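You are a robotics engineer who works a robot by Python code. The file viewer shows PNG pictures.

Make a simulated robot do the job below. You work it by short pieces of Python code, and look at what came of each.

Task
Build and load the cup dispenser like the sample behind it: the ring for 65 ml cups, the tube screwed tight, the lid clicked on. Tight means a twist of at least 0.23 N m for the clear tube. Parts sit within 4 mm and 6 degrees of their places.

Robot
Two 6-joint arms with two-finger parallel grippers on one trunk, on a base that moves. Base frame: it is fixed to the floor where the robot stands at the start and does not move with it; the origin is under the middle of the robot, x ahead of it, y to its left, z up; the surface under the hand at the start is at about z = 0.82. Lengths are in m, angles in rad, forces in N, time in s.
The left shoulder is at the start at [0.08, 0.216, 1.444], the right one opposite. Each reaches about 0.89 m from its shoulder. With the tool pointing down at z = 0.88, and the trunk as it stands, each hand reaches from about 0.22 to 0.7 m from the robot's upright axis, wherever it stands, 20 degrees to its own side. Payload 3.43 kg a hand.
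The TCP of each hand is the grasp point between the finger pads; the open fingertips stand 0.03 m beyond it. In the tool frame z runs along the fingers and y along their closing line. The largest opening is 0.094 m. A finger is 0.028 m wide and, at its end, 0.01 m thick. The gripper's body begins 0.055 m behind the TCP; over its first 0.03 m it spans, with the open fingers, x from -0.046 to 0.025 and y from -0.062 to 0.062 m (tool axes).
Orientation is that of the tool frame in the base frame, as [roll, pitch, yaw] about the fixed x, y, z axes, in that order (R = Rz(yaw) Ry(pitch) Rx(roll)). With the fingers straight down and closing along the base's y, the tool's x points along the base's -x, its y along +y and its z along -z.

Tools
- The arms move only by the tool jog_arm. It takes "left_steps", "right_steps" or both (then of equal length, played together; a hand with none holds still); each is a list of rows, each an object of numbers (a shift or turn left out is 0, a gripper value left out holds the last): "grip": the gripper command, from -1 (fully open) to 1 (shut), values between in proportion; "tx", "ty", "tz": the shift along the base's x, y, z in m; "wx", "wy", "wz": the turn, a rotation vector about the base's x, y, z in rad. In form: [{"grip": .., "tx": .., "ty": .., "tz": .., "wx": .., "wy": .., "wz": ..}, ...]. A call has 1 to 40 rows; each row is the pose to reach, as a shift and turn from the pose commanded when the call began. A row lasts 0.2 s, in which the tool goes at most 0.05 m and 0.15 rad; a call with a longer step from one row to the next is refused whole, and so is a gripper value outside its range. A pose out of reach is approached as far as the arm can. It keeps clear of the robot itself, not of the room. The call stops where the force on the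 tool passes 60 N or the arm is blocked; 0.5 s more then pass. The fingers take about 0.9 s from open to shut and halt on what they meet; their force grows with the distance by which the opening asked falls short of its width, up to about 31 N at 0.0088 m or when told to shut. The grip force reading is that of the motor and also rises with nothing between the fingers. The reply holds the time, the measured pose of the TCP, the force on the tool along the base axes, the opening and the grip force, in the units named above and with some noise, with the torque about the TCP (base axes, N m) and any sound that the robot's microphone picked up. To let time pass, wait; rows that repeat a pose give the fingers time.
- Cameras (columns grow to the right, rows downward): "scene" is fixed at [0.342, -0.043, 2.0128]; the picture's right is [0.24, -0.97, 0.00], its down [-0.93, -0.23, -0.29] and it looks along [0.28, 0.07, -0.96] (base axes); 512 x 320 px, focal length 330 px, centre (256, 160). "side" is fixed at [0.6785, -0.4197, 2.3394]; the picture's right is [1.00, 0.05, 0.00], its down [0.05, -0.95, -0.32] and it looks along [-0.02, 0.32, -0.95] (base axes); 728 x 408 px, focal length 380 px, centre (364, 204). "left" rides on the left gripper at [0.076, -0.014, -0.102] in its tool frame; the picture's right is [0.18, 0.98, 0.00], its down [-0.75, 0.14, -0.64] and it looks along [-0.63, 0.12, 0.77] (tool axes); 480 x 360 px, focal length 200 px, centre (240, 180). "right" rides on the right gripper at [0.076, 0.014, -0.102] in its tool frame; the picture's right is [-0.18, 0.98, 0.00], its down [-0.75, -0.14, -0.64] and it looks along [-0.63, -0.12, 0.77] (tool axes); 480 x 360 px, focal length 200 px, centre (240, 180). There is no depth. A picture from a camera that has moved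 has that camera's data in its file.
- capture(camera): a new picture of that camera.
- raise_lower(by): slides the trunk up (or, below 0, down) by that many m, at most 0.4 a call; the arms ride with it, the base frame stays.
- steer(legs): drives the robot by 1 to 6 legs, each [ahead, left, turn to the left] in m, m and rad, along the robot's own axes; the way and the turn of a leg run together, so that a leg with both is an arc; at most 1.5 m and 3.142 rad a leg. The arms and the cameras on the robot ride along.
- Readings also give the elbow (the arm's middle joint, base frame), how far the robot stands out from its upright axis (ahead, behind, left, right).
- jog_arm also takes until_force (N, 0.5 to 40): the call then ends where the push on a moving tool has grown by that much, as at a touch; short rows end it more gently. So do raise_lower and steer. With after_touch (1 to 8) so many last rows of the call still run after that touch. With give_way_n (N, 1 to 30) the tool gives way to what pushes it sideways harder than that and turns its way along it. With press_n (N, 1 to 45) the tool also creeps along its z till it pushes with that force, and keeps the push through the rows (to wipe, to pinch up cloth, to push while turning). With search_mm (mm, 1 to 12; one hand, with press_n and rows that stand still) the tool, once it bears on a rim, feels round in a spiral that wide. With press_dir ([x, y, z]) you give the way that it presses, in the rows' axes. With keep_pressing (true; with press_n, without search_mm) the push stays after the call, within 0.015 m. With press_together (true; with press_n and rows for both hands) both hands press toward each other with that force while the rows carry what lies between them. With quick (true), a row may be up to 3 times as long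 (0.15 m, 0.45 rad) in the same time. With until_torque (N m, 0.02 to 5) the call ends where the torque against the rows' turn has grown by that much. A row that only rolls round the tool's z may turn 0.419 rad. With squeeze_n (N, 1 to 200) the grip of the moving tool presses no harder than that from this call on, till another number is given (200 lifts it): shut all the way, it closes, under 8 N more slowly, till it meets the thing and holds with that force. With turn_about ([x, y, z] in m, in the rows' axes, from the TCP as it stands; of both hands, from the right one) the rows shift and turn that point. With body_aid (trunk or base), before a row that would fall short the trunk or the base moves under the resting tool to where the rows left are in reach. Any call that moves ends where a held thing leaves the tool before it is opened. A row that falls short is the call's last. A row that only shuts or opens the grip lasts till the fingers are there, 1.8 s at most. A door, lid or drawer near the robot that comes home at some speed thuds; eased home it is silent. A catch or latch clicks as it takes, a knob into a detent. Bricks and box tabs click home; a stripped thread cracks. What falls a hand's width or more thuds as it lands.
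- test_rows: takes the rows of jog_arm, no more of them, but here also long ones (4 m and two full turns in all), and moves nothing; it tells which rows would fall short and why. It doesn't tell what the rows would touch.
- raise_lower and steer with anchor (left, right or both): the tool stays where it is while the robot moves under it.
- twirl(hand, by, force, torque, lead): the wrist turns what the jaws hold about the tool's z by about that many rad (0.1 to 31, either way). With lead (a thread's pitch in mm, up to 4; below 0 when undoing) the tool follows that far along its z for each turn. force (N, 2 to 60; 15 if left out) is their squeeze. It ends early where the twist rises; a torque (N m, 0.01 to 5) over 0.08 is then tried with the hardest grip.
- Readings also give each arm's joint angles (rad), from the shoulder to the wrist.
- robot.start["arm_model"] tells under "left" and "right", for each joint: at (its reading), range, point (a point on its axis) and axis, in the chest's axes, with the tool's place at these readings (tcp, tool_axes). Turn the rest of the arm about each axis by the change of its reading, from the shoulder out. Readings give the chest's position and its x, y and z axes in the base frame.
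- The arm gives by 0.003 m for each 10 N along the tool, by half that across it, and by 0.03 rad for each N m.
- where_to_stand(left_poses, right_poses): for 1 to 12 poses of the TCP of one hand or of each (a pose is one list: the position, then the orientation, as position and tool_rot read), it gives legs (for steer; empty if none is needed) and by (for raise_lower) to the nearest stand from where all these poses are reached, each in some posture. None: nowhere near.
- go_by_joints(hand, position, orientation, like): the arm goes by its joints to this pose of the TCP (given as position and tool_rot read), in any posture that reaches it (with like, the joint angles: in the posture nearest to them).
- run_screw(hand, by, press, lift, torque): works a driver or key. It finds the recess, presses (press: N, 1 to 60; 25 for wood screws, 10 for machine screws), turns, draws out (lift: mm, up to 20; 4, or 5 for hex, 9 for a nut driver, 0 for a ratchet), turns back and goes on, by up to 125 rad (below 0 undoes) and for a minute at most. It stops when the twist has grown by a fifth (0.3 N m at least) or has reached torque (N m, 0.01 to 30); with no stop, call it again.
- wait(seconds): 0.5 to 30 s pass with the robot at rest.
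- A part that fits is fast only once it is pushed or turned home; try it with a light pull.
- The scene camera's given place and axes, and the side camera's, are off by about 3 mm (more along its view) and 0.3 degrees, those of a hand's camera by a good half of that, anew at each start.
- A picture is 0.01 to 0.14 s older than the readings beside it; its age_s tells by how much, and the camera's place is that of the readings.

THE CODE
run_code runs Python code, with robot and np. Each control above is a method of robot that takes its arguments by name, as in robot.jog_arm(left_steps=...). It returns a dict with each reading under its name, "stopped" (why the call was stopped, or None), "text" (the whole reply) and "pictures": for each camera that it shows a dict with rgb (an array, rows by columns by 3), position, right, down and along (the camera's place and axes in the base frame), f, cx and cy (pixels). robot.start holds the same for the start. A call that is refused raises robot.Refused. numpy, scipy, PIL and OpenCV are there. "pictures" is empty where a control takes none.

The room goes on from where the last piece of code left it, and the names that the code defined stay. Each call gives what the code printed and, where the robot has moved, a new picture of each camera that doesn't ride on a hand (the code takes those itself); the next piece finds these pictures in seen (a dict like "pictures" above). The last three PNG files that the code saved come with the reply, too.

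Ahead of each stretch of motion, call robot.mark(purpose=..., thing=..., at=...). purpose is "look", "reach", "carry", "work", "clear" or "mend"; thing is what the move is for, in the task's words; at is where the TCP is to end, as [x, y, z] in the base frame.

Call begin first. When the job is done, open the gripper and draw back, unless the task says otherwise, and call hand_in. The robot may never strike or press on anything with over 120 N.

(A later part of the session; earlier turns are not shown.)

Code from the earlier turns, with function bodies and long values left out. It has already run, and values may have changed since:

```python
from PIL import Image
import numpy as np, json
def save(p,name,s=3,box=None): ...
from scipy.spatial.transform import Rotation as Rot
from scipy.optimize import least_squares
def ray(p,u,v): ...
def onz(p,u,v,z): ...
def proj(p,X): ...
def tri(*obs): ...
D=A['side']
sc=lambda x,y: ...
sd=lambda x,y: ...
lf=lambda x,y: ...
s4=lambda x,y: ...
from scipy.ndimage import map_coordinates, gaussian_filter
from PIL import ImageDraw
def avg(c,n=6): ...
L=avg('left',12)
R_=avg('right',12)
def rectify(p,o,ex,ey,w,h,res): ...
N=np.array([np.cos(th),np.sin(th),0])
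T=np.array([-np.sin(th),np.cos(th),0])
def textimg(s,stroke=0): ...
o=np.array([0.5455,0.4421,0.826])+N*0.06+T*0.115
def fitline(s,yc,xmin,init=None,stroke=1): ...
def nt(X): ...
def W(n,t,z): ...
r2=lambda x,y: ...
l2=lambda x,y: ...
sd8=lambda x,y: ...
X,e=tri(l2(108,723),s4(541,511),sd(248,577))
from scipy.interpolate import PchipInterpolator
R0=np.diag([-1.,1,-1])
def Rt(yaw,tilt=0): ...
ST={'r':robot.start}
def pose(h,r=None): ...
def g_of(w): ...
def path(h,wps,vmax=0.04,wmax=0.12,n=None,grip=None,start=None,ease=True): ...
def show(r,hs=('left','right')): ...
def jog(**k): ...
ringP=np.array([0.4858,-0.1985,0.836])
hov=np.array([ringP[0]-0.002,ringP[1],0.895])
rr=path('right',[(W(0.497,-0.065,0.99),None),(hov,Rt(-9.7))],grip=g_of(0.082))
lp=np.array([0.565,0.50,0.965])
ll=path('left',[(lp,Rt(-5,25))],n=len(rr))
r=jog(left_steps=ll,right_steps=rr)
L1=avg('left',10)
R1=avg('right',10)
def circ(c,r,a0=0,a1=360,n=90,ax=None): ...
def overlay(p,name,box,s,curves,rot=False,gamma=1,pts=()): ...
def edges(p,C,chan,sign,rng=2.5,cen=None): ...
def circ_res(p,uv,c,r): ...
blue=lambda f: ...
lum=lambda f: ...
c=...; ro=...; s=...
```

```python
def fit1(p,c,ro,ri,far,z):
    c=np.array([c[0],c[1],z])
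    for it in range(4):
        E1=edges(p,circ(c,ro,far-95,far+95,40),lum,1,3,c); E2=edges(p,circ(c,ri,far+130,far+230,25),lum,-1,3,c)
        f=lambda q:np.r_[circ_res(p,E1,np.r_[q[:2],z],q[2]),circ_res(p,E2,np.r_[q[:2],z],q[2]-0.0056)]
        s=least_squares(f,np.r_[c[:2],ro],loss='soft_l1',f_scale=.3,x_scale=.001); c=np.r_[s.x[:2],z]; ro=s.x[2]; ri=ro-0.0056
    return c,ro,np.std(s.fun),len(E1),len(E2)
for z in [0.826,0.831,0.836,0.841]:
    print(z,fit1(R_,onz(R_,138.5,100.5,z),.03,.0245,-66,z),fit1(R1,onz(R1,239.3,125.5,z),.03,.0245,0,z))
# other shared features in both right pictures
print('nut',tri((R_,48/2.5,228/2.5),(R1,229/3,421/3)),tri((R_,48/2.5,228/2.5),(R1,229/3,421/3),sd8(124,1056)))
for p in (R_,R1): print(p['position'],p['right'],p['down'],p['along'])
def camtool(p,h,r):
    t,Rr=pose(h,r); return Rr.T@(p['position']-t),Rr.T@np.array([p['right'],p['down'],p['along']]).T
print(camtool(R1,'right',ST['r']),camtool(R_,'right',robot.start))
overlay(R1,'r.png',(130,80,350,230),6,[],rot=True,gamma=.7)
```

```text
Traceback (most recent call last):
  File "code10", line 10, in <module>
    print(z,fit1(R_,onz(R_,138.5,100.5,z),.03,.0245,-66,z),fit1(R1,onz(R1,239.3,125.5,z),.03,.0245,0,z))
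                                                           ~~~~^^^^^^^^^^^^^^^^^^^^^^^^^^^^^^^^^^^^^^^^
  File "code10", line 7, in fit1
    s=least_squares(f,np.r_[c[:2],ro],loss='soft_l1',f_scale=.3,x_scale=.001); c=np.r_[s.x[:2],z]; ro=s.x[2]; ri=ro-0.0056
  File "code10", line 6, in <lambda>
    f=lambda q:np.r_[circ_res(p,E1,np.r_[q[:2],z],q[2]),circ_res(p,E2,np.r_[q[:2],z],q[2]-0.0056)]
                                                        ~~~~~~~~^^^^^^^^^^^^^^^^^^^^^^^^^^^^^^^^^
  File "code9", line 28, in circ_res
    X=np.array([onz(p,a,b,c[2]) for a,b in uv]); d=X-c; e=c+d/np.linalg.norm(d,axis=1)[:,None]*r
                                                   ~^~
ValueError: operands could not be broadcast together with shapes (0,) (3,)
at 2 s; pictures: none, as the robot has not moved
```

```python
def fit1(p,c,ro,ri,far,z):
    c=np.array([c[0],c[1],z])
    for it in range(4):
        rg=[6,4,2.5,2.5][it]
        E1=edges(p,circ(c,ro,far-95,far+95,40),lum,1,rg,c); E2=edges(p,circ(c,ri,far+130,far+230,25),lum,-1,rg,c)
        f=lambda q:np.r_[circ_res(p,E1,np.r_[q[:2],z],q[2]),circ_res(p,E2,np.r_[q[:2],z],q[2]-0.0056)]
        s=least_squares(f,np.r_[c[:2],ro],loss='soft_l1',f_scale=.3,x_scale=.001); c=np.r_[s.x[:2],z]; ro=s.x[2]; ri=ro-0.0056
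    return c,round(ro,4),round(np.std(s.fun),2),len(E1),len(E2)
u0_=proj(R_,[0.4858,-0.1985,0.834]);u1_=proj(R1,[0.4879,-0.1966,0.8309])
for z in [0.826,0.831,0.836,0.841]:
    print(z,fit1(R_,onz(R_,*u0_,z),.03,.0245,-66,z),fit1(R1,onz(R1,*u1_,z),.03,.0245,0,z))
print('nut',tri((R_,48/2.5,228/2.5),(R1,229/3,421/3)),tri((R_,48/2.5,228/2.5),(R1,229/3,421/3),sd8(124,1056)))
def camtool(p,h,r):
    t,Rr=pose(h,r); return Rr.T@(p['position']-t),Rr.T@np.array([p['right'],p['down'],p['along']]).T
print(camtool(R1,'right',ST['r']),camtool(R_,'right',robot.start))
overlay(R1,'r.png',(130,80,350,230),6,[],rot=True,gamma=.7)
```

```text
0.826 (array([ 0.4857, -0.1981,  0.826 ]), np.float64(0.0309), np.float64(0.71), 35, 25) (array([ 0.4922, -0.1973,  0.826 ]), np.float64(0.0298), np.float64(0.88), 40, 25)
0.831 (array([ 0.4845, -0.1954,  0.831 ]), np.float64(0.0304), np.float64(0.71), 35, 25) (array([ 0.4897, -0.1964,  0.831 ]), np.float64(0.029), np.float64(0.84), 40, 25)
0.836 (array([ 0.4833, -0.1927,  0.836 ]), np.float64(0.0299), np.float64(0.73), 36, 25) (array([ 0.4873, -0.1956,  0.836 ]), np.float64(0.0282), np.float64(0.83), 40, 25)
0.841 (array([ 0.4821, -0.19  ,  0.841 ]), np.float64(0.0294), np.float64(0.67), 34, 25) (array([ 0.4805, -0.1936,  0.841 ]), np.float64(0.031), np.float64(0.75), 36, 25)
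nut (array([ 0.443 , -0.3305,  0.8432]), [array([ 0.79, -0.48]), array([-0.89,  0.86])]) (array([ 0.4462, -0.3391,  0.8345]), [array([3. , 1.3]), array([0.95, 1.9 ]), array([-1.04,  0.22])])
(array([ 0.0771,  0.0158, -0.1021]), array([[-0.1836, -0.7545, -0.6303],
       [ 0.983 , -0.142 , -0.1162],
       [-0.0018, -0.6409,  0.7676]])) (array([ 0.0777,  0.0152, -0.1038]), array([[-0.1873, -0.7515, -0.6326],
       [ 0.9823, -0.1432, -0.1207],
       [ 0.    , -0.6441,  0.765 ]]))
at 2 s; pictures: r.png
```

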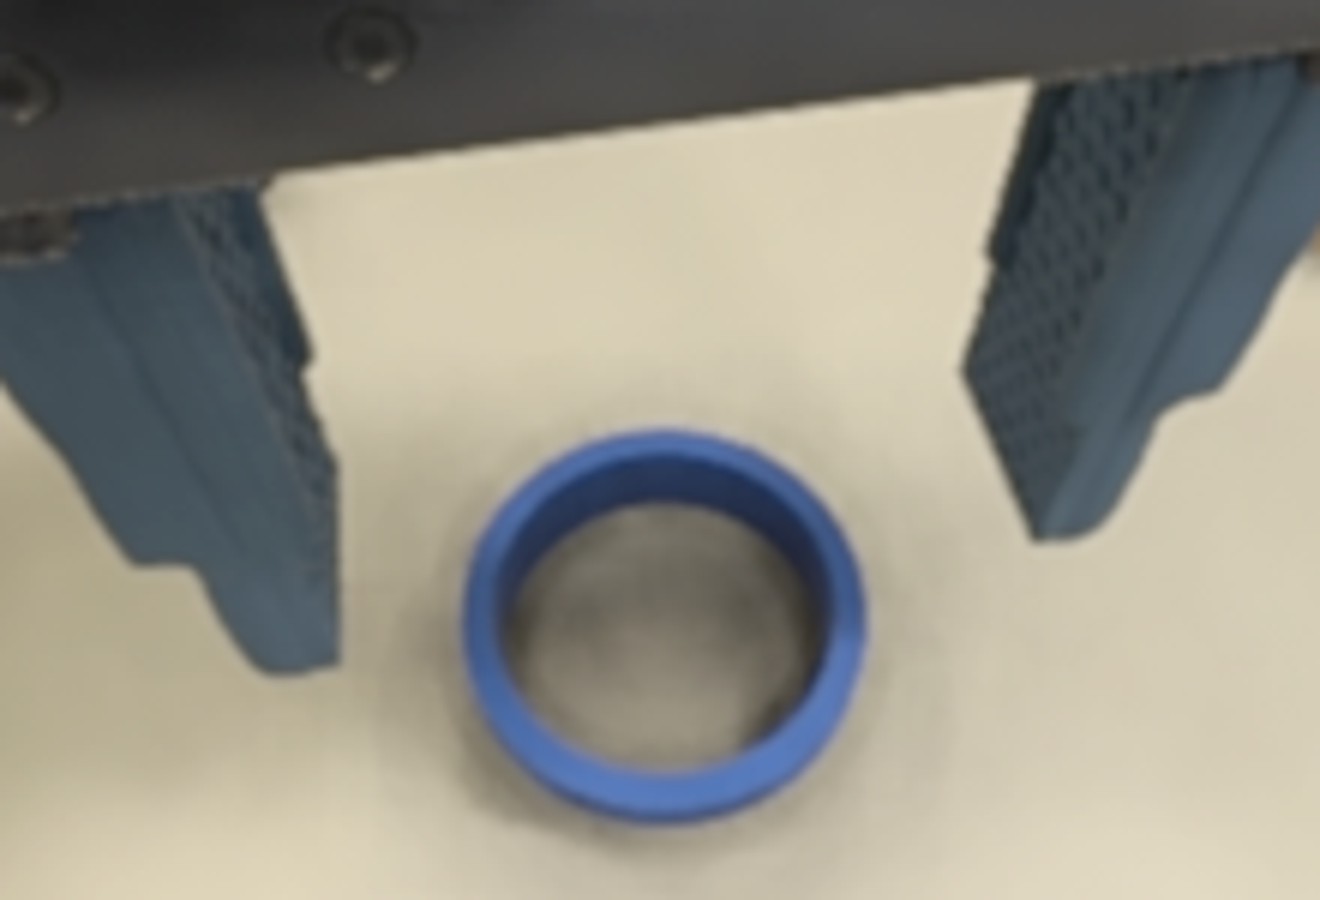

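```python
c=np.array([0.4865,-0.1962,0.833])
E1=edges(R1,circ(c,.03,-95,95,40),lum,1,3,c); E2=edges(R1,circ(c,.0245,130,230,25),lum,-1,3,c)
print(np.round(circ_res(R1,E1,c,.03),2)); print(np.round(circ_res(R1,E2,c,.0245),2))
overlay(R1,'r.png',(195,80,285,170),10,[circ(c,.03),circ(c,.0245)],pts=np.r_[E1,E2])
Image.fromarray(rectify(R1,[0.536,-0.146,0.833],[0,-1,0],[-1,0,0],0.1,0.1,0.0001)).save('r2.png')
```

```text
[ 0.24  0.36  0.24  0.12  0.    0.   -0.12 -0.24 -0.24 -0.36 -0.48 -0.36
 -0.36 -0.36 -0.48 -0.6  -0.48 -0.36 -0.48 -0.48 -0.48 -0.48 -0.48 -0.48
 -0.36 -0.36 -0.24 -0.24 -0.24 -0.36 -0.36 -0.12  0.12  0.    0.24  0.24
  0.36  0.48  0.24  0.48]
[-1.08  2.28  2.76  2.52  2.64 -0.48 -0.48 -0.36 -0.6   2.76  2.28  2.64
  2.4 ]
at 2 s; pictures: r.png, r2.png
```

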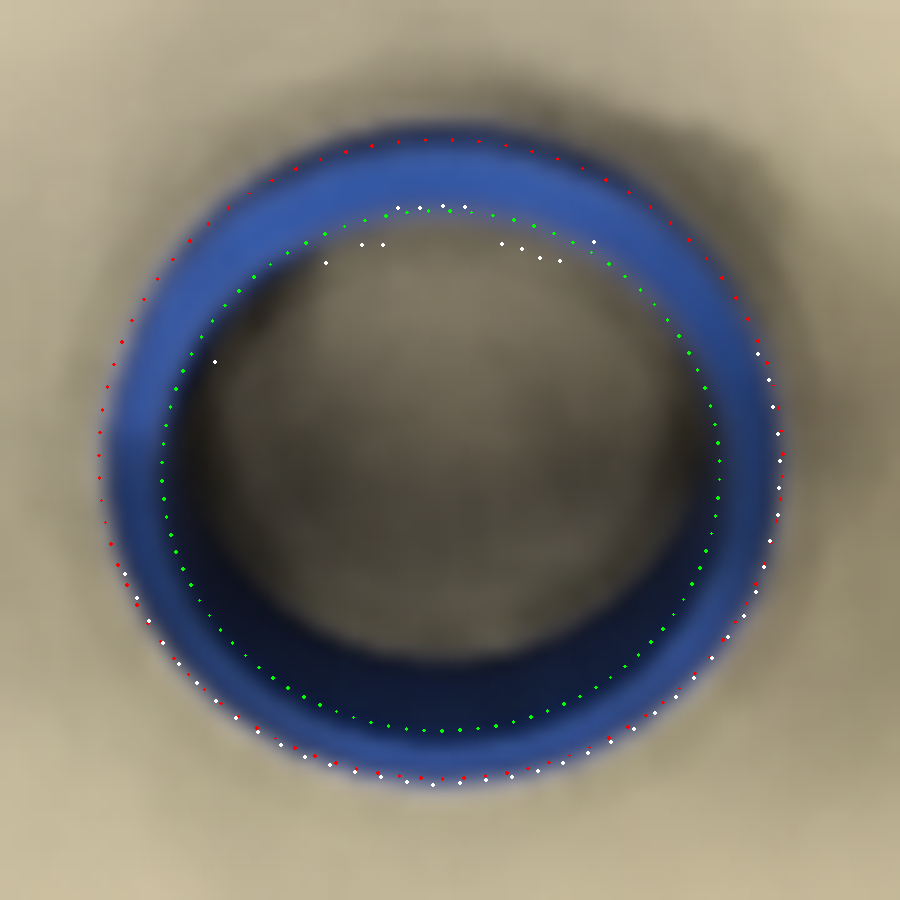

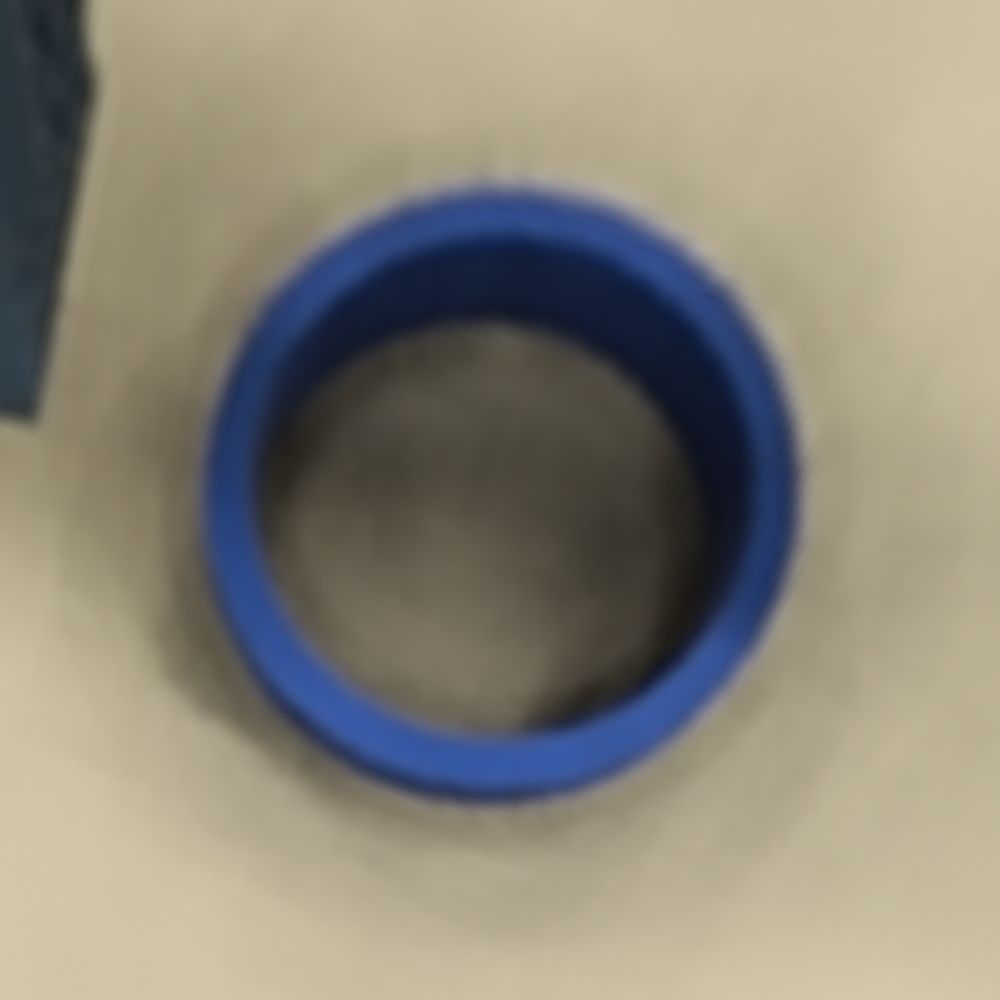

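```python
def nomcam(h):
    s=1 if h=='right' else -1
    al=np.array([-0.6313,-0.119*s,0.7663]); rt=np.array([-0.1855*s,0.9826,0]); al/=np.linalg.norm(al); rt-=al*(al@rt); rt/=np.linalg.norm(rt)
    return dict(position=np.array([0.076,0.014*s,-0.102]),right=rt,down=np.cross(al,rt),along=al,f=200.,cx=240.,cy=180.)
nc=nomcam('right'); w=0.0822/2
obs=[(293.3,119.5),(293.7,152.2),(177.5,139.8),(189.5,168)]
pts=[(0.014,w,0.03),(-0.014,w,0.03),(0.014,-w,0.03),(-0.014,-w,0.03)]
for q,P_ in zip(obs,pts):
    o_,d_=ray(nc,*q); print(q,proj(nc,P_),o_+d_*(P_[1]-o_[1])/d_[1],o_+d_*(0.03-o_[2])/d_[2])
# tool pose implied by the picture's camera pose
def tool_from_cam(p,h):
    nc=nomcam(h); Rc=np.array([p['right'],p['down'],p['along']]).T; Rn=np.array([nc['right'],nc['down'],nc['along']]).T
    Rr=Rc@Rn.T; return p['position']-Rr@nc['position'],Rr
for p,h,r in [(R1,'right',ST['r']),(R_,'right',robot.start),(L1,'left',ST['r']),(L,'left',robot.start)]:
    t,Rr=tool_from_cam(p,h); print(t,Rot.from_matrix(Rr).as_euler('xyz'),r[h+'_position'],r[h+'_tool_rot'])
print('cmd',hov,lp)
print(R1['last']['text'],R1['last']['taken'])
for c in ['left','right']: print(robot.start['pictures'].get(c,{}).get('position'))
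```

```text
(293.3, 119.5) [295.6009 118.7664] [0.01   0.0411 0.0381] [0.0138 0.0395 0.03  ]
(293.7, 152.2) [295.9586 153.0113] [-0.0189  0.0411  0.0389] [-0.0129  0.0394  0.03  ]
(177.5, 139.8) [181.891  138.7597] [ 0.0175 -0.0411  0.0221] [ 0.0138 -0.0446  0.03  ]
(189.5, 168) [194.4443 168.8206] [-0.0069 -0.0411  0.0217] [-0.0124 -0.0448  0.03  ]
[ 0.4851 -0.1945  0.8949] [3.1412 0.0003 2.9729] [0.486, -0.1969, 0.895] [-3.14, 0.002, 2.971]
[ 0.4966 -0.064   1.0012] [3.1416 0.     3.1413] [0.4981, -0.065, 0.9992] [3.141, -0.002, -3.14]
[0.5652 0.4998 0.9643] [-3.1381  0.4387  3.0519] [0.5636, 0.499, 0.9646] [-3.137, 0.438, 3.054]
[0.5286 0.393  0.9998] [-3.1403 -0.0007  3.1406] [0.5282, 0.3939, 1.0008] [3.141, -0.002, -3.141]
cmd [ 0.4838 -0.1985  0.895 ] [0.565 0.5   0.965]
taken 
[0.4527 0.3792 1.1019]
[ 0.4206 -0.05    1.1032]
at 2 s; pictures: none, as the robot has not moved
```

```python
l12=lambda x,y:(275-x/12,190-y/12)
top_out=np.array([l12(*q) for q in [(318,375),(345,450),(400,505),(480,552),(580,586),(700,600),(800,594),(900,566),(975,515),(1012,450),(990,385),(930,328),(850,285),(600,229),(520,229),(440,250),(370,292)]])
fl_top=np.array([l12(*q) for q in [(222,470),(240,400),(300,340),(1060,470),(1092,570)]])
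fl_bot=np.array([l12(*q) for q in [(290,665),(400,745),(520,795),(640,822),(760,827),(880,808),(970,775),(1040,712)]])
nk_bot=np.array([l12(*q) for q in [(370,575),(460,635),(560,675),(680,695),(800,690),(900,665),(960,635)]])
fl_top2=np.array([l12(*q) for q in [(330,650),(450,718),(600,762),(750,775),(880,758)]])
bore_bot=np.array([l12(*q) for q in [(372,432),(450,383),(560,360),(700,372),(830,422),(915,485)]])
# first picture (rectified at z=.92)
def rL(x,y): return proj(L,np.array([0.70-y*0.00012,0.52-x*0.00012,0.92]))
topL=np.array([rL(*q) for q in [(550,420),(600,500),(617,580),(600,670),(550,750),(470,810),(380,836)]])
flL=np.array([rL(*q) for q in [(400,980),(520,960),(620,905),(690,820)]])
f=lambda q:np.r_[circ_res(L1,top_out,q[:3],q[3]),circ_res(L,topL,q[:3],q[3]),circ_res(L1,np.r_[fl_top,fl_top2],np.r_[q[:2],q[2]-q[4]],q[5]),circ_res(L1,nk_bot,np.r_[q[:2],q[2]-q[4]],q[3]),circ_res(L1,fl_bot,np.r_[q[:2],q[2]-q[6]],q[5]),circ_res(L,flL,np.r_[q[:2],q[2]-q[6]],q[5]),circ_res(L1,bore_bot,np.r_[q[:2],q[2]-q[6]],q[7])]
s=least_squares(f,[0.634,0.477,0.918,0.03,0.01,0.038,0.015,0.027],x_scale=.001); print(s.x,np.std(s.fun)); col=s.x.copy(); print(nt(col[:3]))
l3=lambda x,y:(L1,x/3,y/3)
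print('screw',tri(l3(519,244),lf(1322,822)))
print('corner',tri(l3(553,368),lf(1368,597)),tri(l3(905,112),lf(657,968)))
cc=col[:3]
overlay(L1,'l.png',(170,105,275,190),12,[circ(cc,col[3]),circ(cc-[0,0,col[4]],col[5]),circ(cc-[0,0,col[6]],col[5]),circ(cc,col[7])],rot=True,gamma=.6)
S1=avg('scene',8);D1=avg('side',8)
overlay(S1,'s.png',(70,105,175,180),12,[circ(cc,col[3]),circ(cc-[0,0,col[4]],col[5])],gamma=.7)
```

```text
[0.6371 0.4796 0.9132 0.0306 0.0094 0.0392 0.0146 0.0289] 0.34893395284194995
[0.5472 0.5801 0.9132]
screw (array([0.6241, 0.4129, 0.8238]), [array([-0.05, -0.11]), array([0.02, 0.06])])
corner (array([0.6943, 0.4142, 0.8248]), [array([-0.18, -0.4 ]), array([0.1, 0.3])]) (array([0.5596, 0.5453, 0.8247]), [array([0.06, 1.73]), array([-0.07, -0.92])])
at 2 s; pictures: l.png, s.png
```

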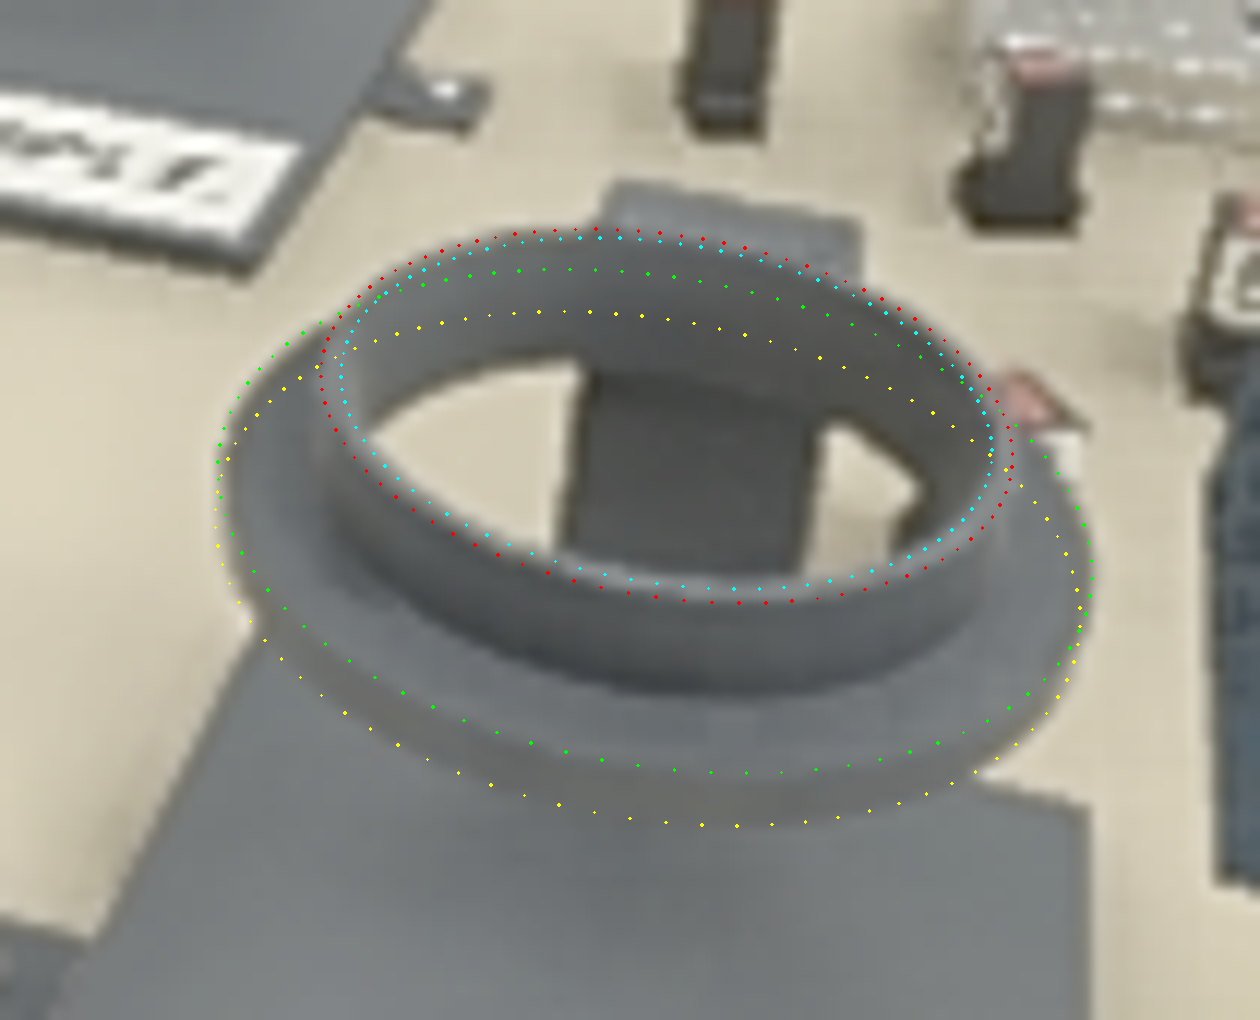

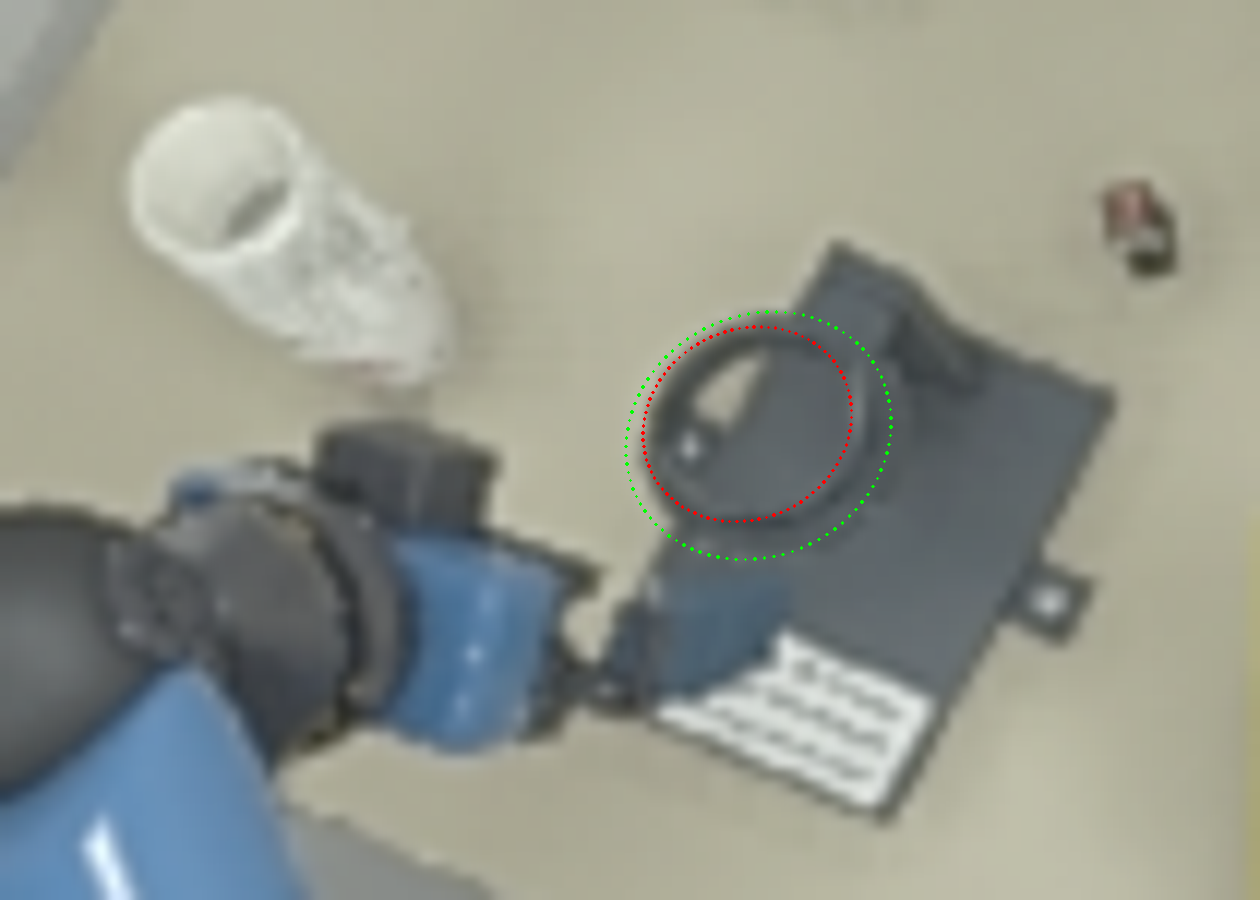

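```python
p0,Rr=pose('right')
d=np.array([0.0012,0.0013,-0.036])
robot.mark(purpose='reach',thing='blue ring',at=(p0+d).tolist())
rows=[dict(tx=d[0],ty=d[1],tz=d[2]*k,grip=g_of(w)) for k,w in [(0.4,0.078),(0.8,0.074),(1,0.072)]]+[dict(tx=d[0],ty=d[1],tz=d[2],grip=1)]
r=jog(right_steps=rows,squeeze_n=20)
R2=avg('right',8)
overlay(R2,'r.png',(150,90,330,230),7,[],rot=True,gamma=.7)
```

```text
t 4.2 stopped None base [0.0006, -0.0009, -0.0] chest [-0.0005, -0.0, 1.443]
left [0.5634, 0.4988, 0.9646] [0.4713 0.5866 0.9646] [-3.139, 0.438, 3.054] F [0.4, 0.2, -0.2] M [0.0, -0.01, -0.03] open 0.0941 0.0 q [0.634, 0.396, 0.0, 1.375, 0.29, -1.44, -0.712] elb [0.1627 0.3517 1.1205]
right [0.485, -0.1959, 0.8601] [ 0.5111 -0.1114  0.8601] [-3.138, -0.001, 2.969] F [-0.4, 0.1, 0.0] M [0.0, -0.01, -0.01] open 0.0583 18.1 q [-0.051, 0.141, 0.0, 1.47, -0.002, -1.611, 0.222] elb [ 0.2007 -0.1806  1.0908]
{"right joints allow a turn about the tool's z of": [2.793, -3.142]}
at 4 s; pictures: scene, side, r.png
```

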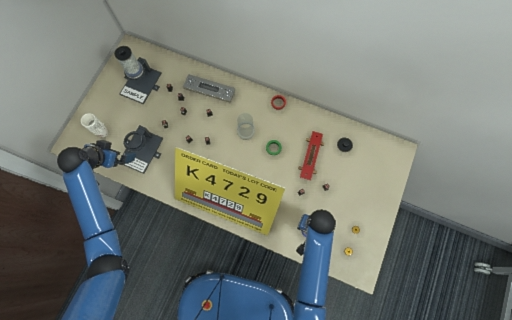

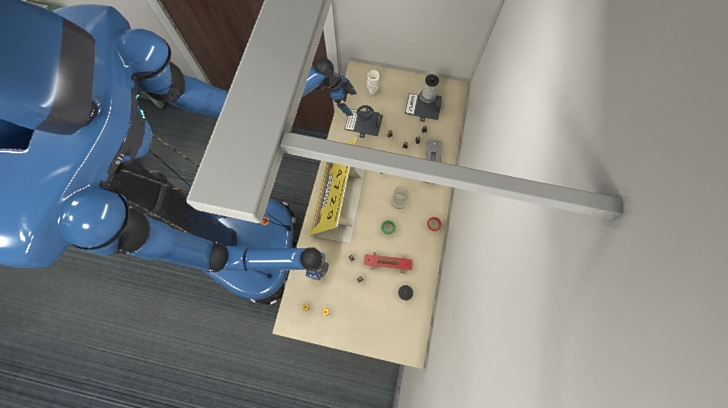

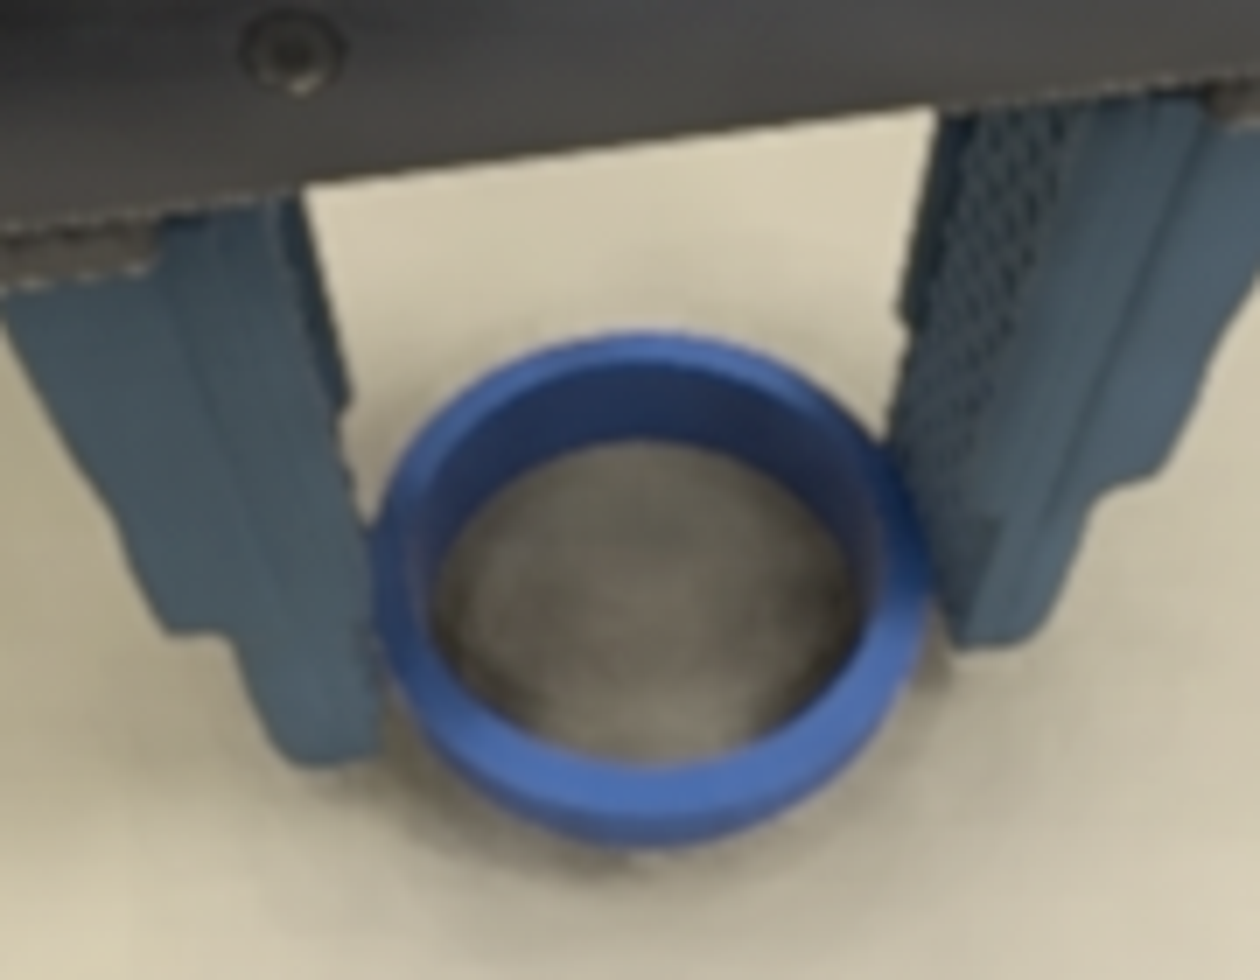

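```python
tgt=W(0.345,0.13,0.975)
rr=path('right',[(W(0.50,-0.108,0.91),Rt(-9.7)),(W(0.41,-0.04,0.965),Rt(8)),(tgt,Rt(35))])
ll=path('left',[(W(0.38,0.52,0.98),Rt(-5,30)),(W(0.31,0.40,0.99),Rt(0,35))],n=len(rr))
t=robot.test_rows(left_steps=ll,right_steps=rr)['text']; print(len(rr),t)
if t.startswith('every'):
    robot.mark(purpose='carry',thing='blue ring',at=tgt.tolist())
    r=jog(left_steps=ll,right_steps=rr)
    L2=avg('left',6);R3=avg('right',8)
    overlay(L2,'left.png',(0,0,480,260),3,[],rot=True,gamma=.6); overlay(R3,'right.png',(0,0,480,260),3,[],rot=True,gamma=.6)
```

```text
11 left hand would fall short: row 10, 11 (row 10: the arm would meet the robot's body; short by 0.024 m and 0.017 rad; the last pose is in reach with the trunk moved by -0.1 m; with body_aid the robot looks for a place from which the rows are in reach)
at 4 s; pictures: scene, side
```

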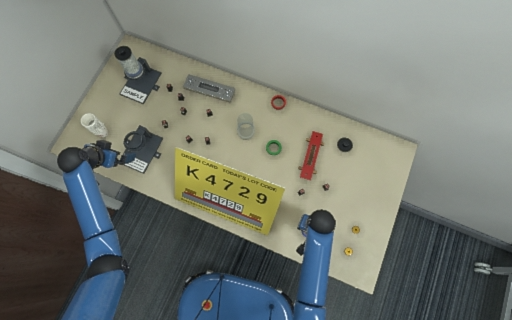

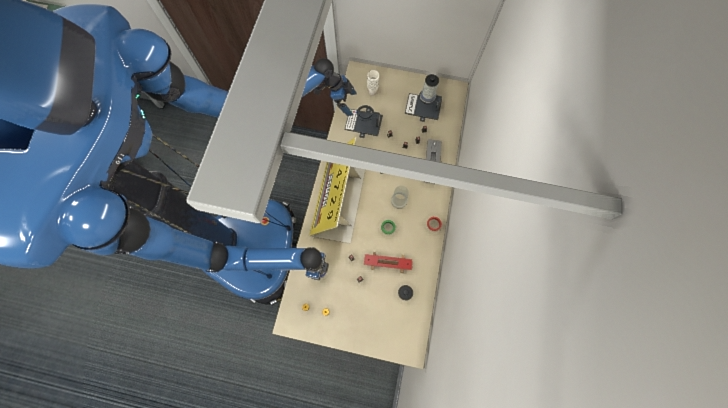

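```python
for n_,t_,z_,yw,tl in [(0.32,0.40,1.0,0,30),(0.33,0.40,1.0,0,30),(0.32,0.40,1.0,0,25),(0.33,0.41,1.0,0,25),(0.34,0.40,1.01,0,30),(0.35,0.40,1.01,0,25)]:
    ll=path('left',[(W(n_,t_,z_),Rt(yw,tl))],n=len(rr))
    t=robot.test_rows(left_steps=ll,right_steps=rr)['text']; print(n_,t_,z_,yw,tl,t[:150])
    if t.startswith('every'): break
if t.startswith('every'):
    robot.mark(purpose='carry',thing='blue ring',at=tgt.tolist())
    r=jog(left_steps=ll,right_steps=rr)
    L2=avg('left',6);R3=avg('right',8)
    overlay(L2,'left.png',(0,0,480,260),3,[],rot=True,gamma=.6); overlay(R3,'right.png',(0,0,480,260),3,[],rot=True,gamma=.6)
```

```text
0.32 0.4 1.0 0 30 every row is in reach
t 7.0 stopped None base [0.0006, -0.0009, -0.0] chest [-0.0005, -0.0003, 1.443]
left [0.3857, 0.3395, 0.9988] [0.323  0.3996 0.9988] [-3.14, 0.522, 3.14] F [-0.4, -0.3, -0.4] M [0.01, 0.0, 0.01] open 0.0941 0.1 q [0.55, -0.291, 0.0, 2.265, 0.267, -1.52, -0.503] elb [-0.0088  0.1821  1.0876]
right [0.3616, 0.0689, 0.9747] [0.3448 0.1288 0.9747] [3.137, 0.006, -2.53] F [0.3, -0.1, 0.2] M [0.03, 0.0, -0.03] open 0.0583 18.1 q [-0.789, 0.154, 0.0, 1.815, 0.003, -1.962, 0.176] elb [ 0.1671 -0.121   1.0896]
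{"left joints allow a turn about the tool's z of": [2.443, -3.491], "right joints allow a turn about the tool's z of": [2.793, -3.142]}
at 7 s; pictures: scene, side, left.png, right.png
```

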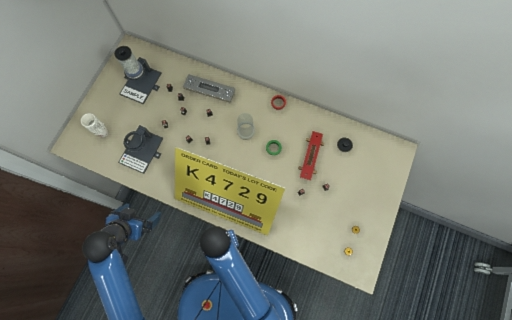

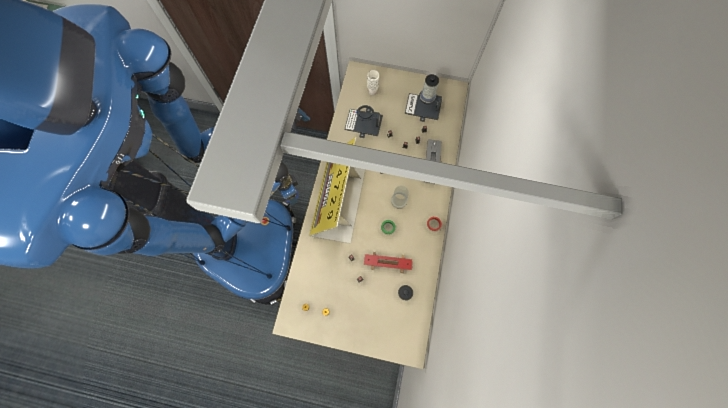

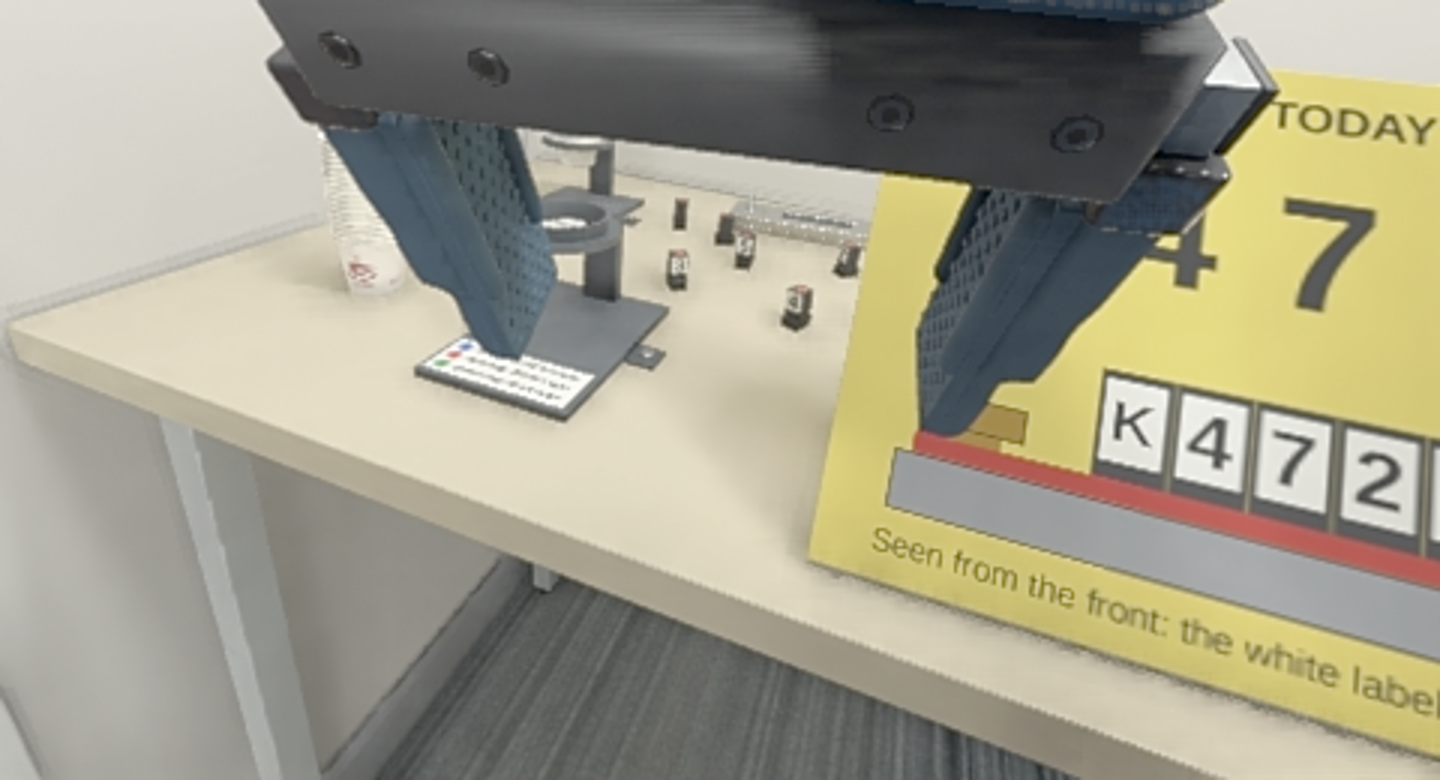

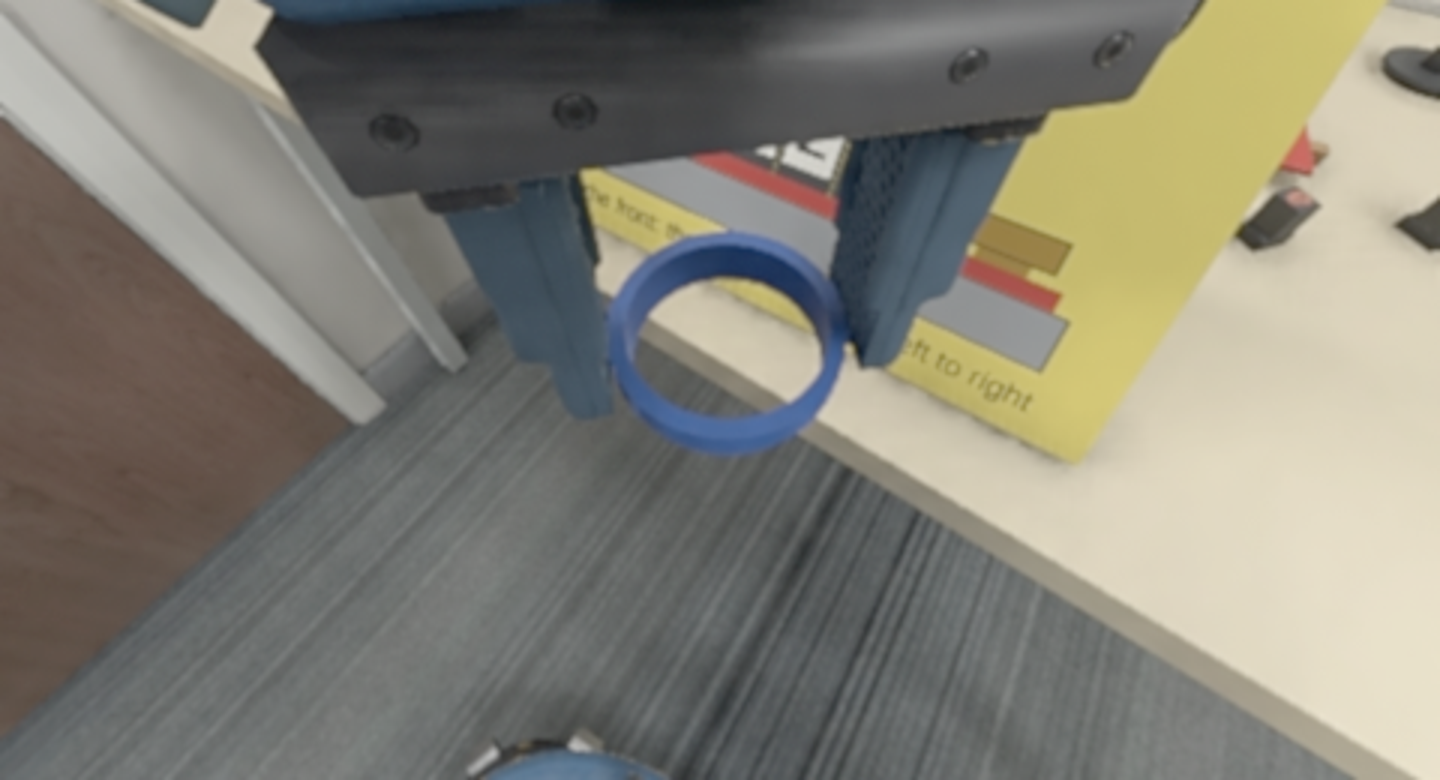

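```python
def leg(nb,tb,head):
    x,y,h=ST['r']['robot x, y, heading']; d=W(nb,tb,0)[:2]-[x,y]; th=np.radians(head)-h
    a=-(h+th/2); v=np.array([[np.cos(a),-np.sin(a)],[np.sin(a),np.cos(a)]])@d/np.sinc(th/2/np.pi)
    return [float(v[0]),float(v[1]),float(th)]
lg=leg(0.075,0.303,10); print(lg)
robot.mark(purpose='carry',thing='blue ring',at=W(0.392,0.49,0.975).tolist())
r=robot.steer(legs=[lg]); ST['r']={**ST['r'],**r}; show(r)
L3=avg('left',6);R4=avg('right',8)
overlay(L3,'left.png',(0,0,480,260),3,[circ(col[:3],col[3])],rot=True,gamma=.8); overlay(R4,'right.png',(0,0,480,260),3,[circ(col[:3],col[3])],rot=True,gamma=.8)
```

```text
[0.14910363815943745, 0.27534850199789734, 0.17453292519943295]
t 9.7 stopped None base [0.1261, 0.2877, 0.175] chest [0.1257, 0.2868, 1.4436]
left [0.4458, 0.6883, 0.9976] [0.3235 0.7536 0.9976] [-3.141, 0.524, -2.967] F [0.1, 0.5, -0.2] M [-0.01, 0.0, 0.02] open 0.0941 0.1 q [0.55, -0.291, 0.0, 2.265, 0.264, -1.517, -0.504] elb [0.0332 0.4799 1.0865]
right [0.4684, 0.4176, 0.9753] [0.3913 0.4906 0.9753] [3.139, 0.002, -2.353] F [-0.7, -0.5, 0.4] M [-0.01, 0.02, -0.01] open 0.0583 18.1 q [-0.789, 0.154, 0.0, 1.815, 0.003, -1.963, 0.176] elb [0.2609 0.2122 1.0885]
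at 10 s; pictures: scene, side, left.png, right.png
```

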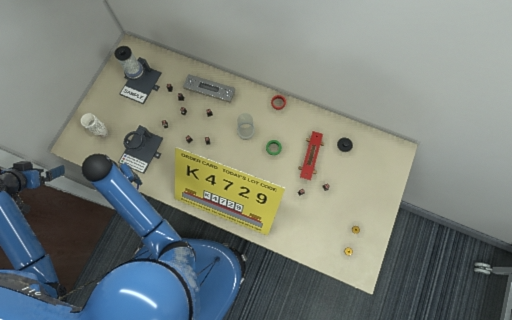

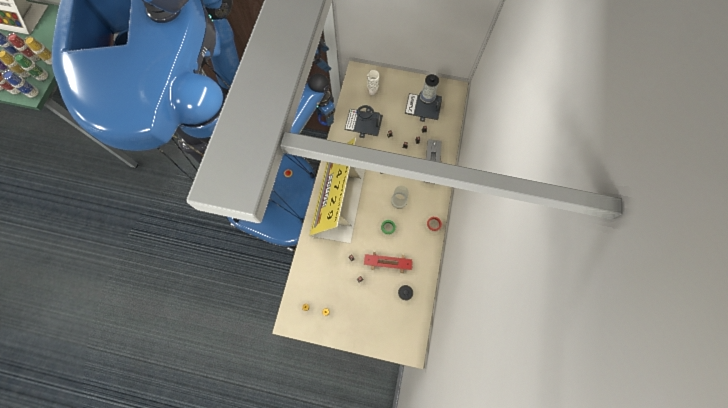

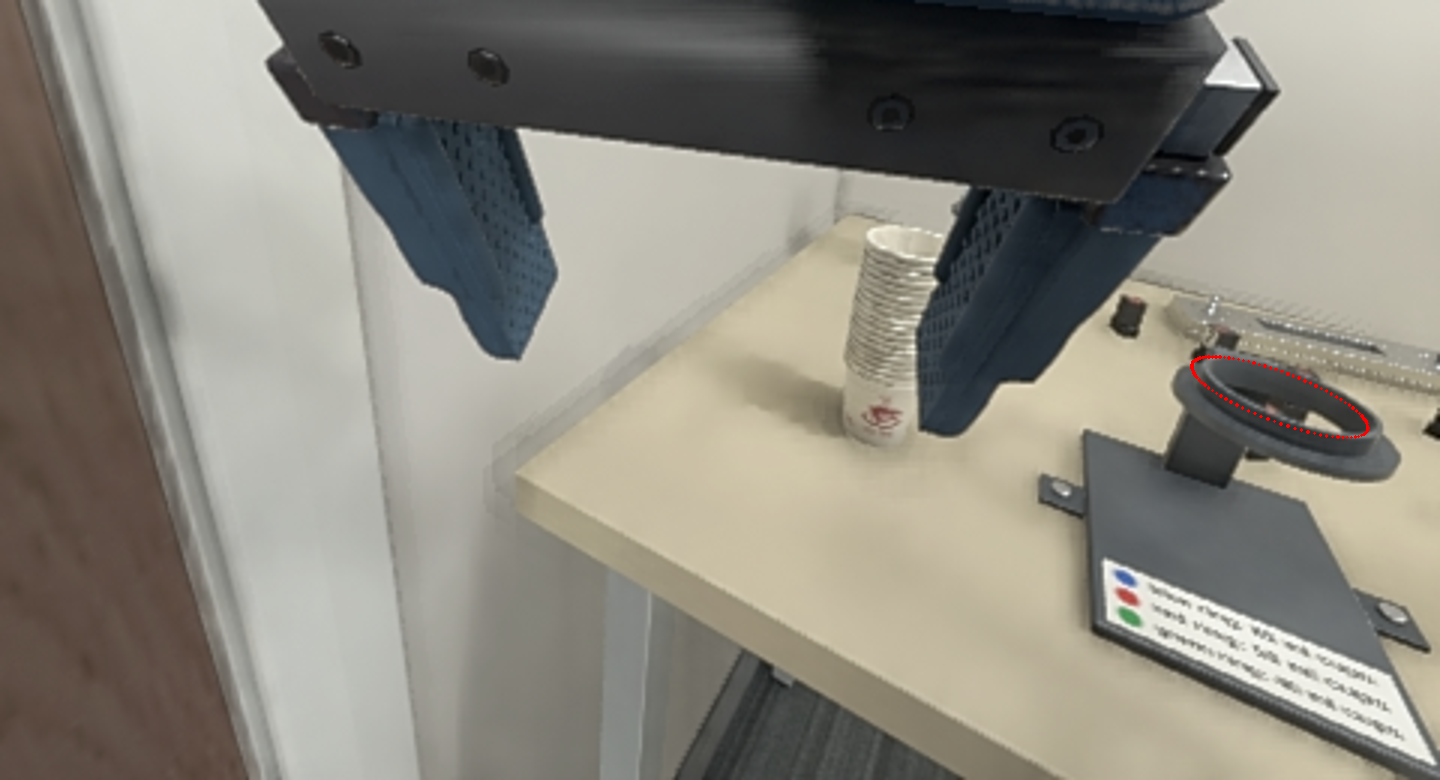

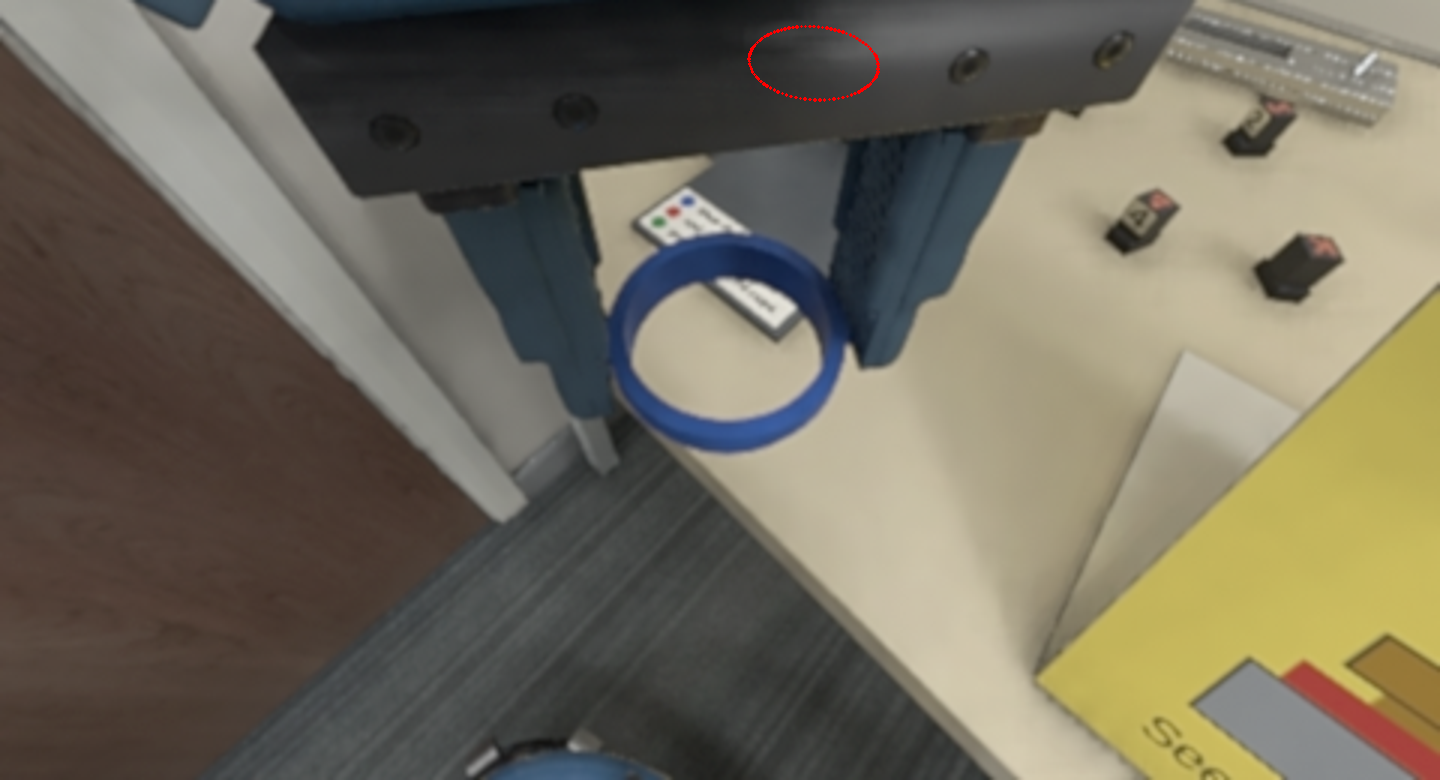

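```python
tgt=np.array([0.6368,0.4775,0.968])
rr=path('right',[(tgt,Rt(45))])
t=robot.test_rows(right_steps=rr)['text']; print(len(rr),t)
if t.startswith('every'):
    robot.mark(purpose='carry',thing='blue ring',at=[0.6368,0.4775,0.944])
    r=jog(right_steps=rr)
    L4=avg('left',8);R5=avg('right',10)
    overlay(L4,'left.png',(0,60,130,170),9,[circ(col[:3],col[3])],rot=True,gamma=.7); overlay(R5,'right.png',(170,70,310,200),9,[circ(col[:3],col[3]),circ(col[:3]-[0,0,col[4]],col[5])],rot=True,gamma=.6)
```

```text
6 every row is in reach
t 11.5 stopped None base [0.126, 0.2874, 0.175] chest [0.1259, 0.2853, 1.4442]
left [0.4453, 0.6877, 0.9981] [0.3231 0.7529 0.9981] [3.14, 0.524, -2.967] F [0.2, -0.1, 0.2] M [-0.02, -0.01, 0.0] open 0.0941 0.0 q [0.55, -0.291, 0.0, 2.265, 0.264, -1.517, -0.504] elb [0.0332 0.4799 1.0865]
right [0.6391, 0.4774, 0.966] [0.5495 0.5783 0.966 ] [3.139, 0.004, -2.353] F [-0.6, -0.7, -0.9] M [0.01, -0.02, 0.01] open 0.0583 18.1 q [-0.597, 0.604, 0.0, 1.098, 0.003, -1.698, -0.014] elb [0.3597 0.3158 1.1676]
{"right joints allow a turn about the tool's z of": [2.967, -2.967]}
at 12 s; pictures: scene, side, left.png, right.png
```

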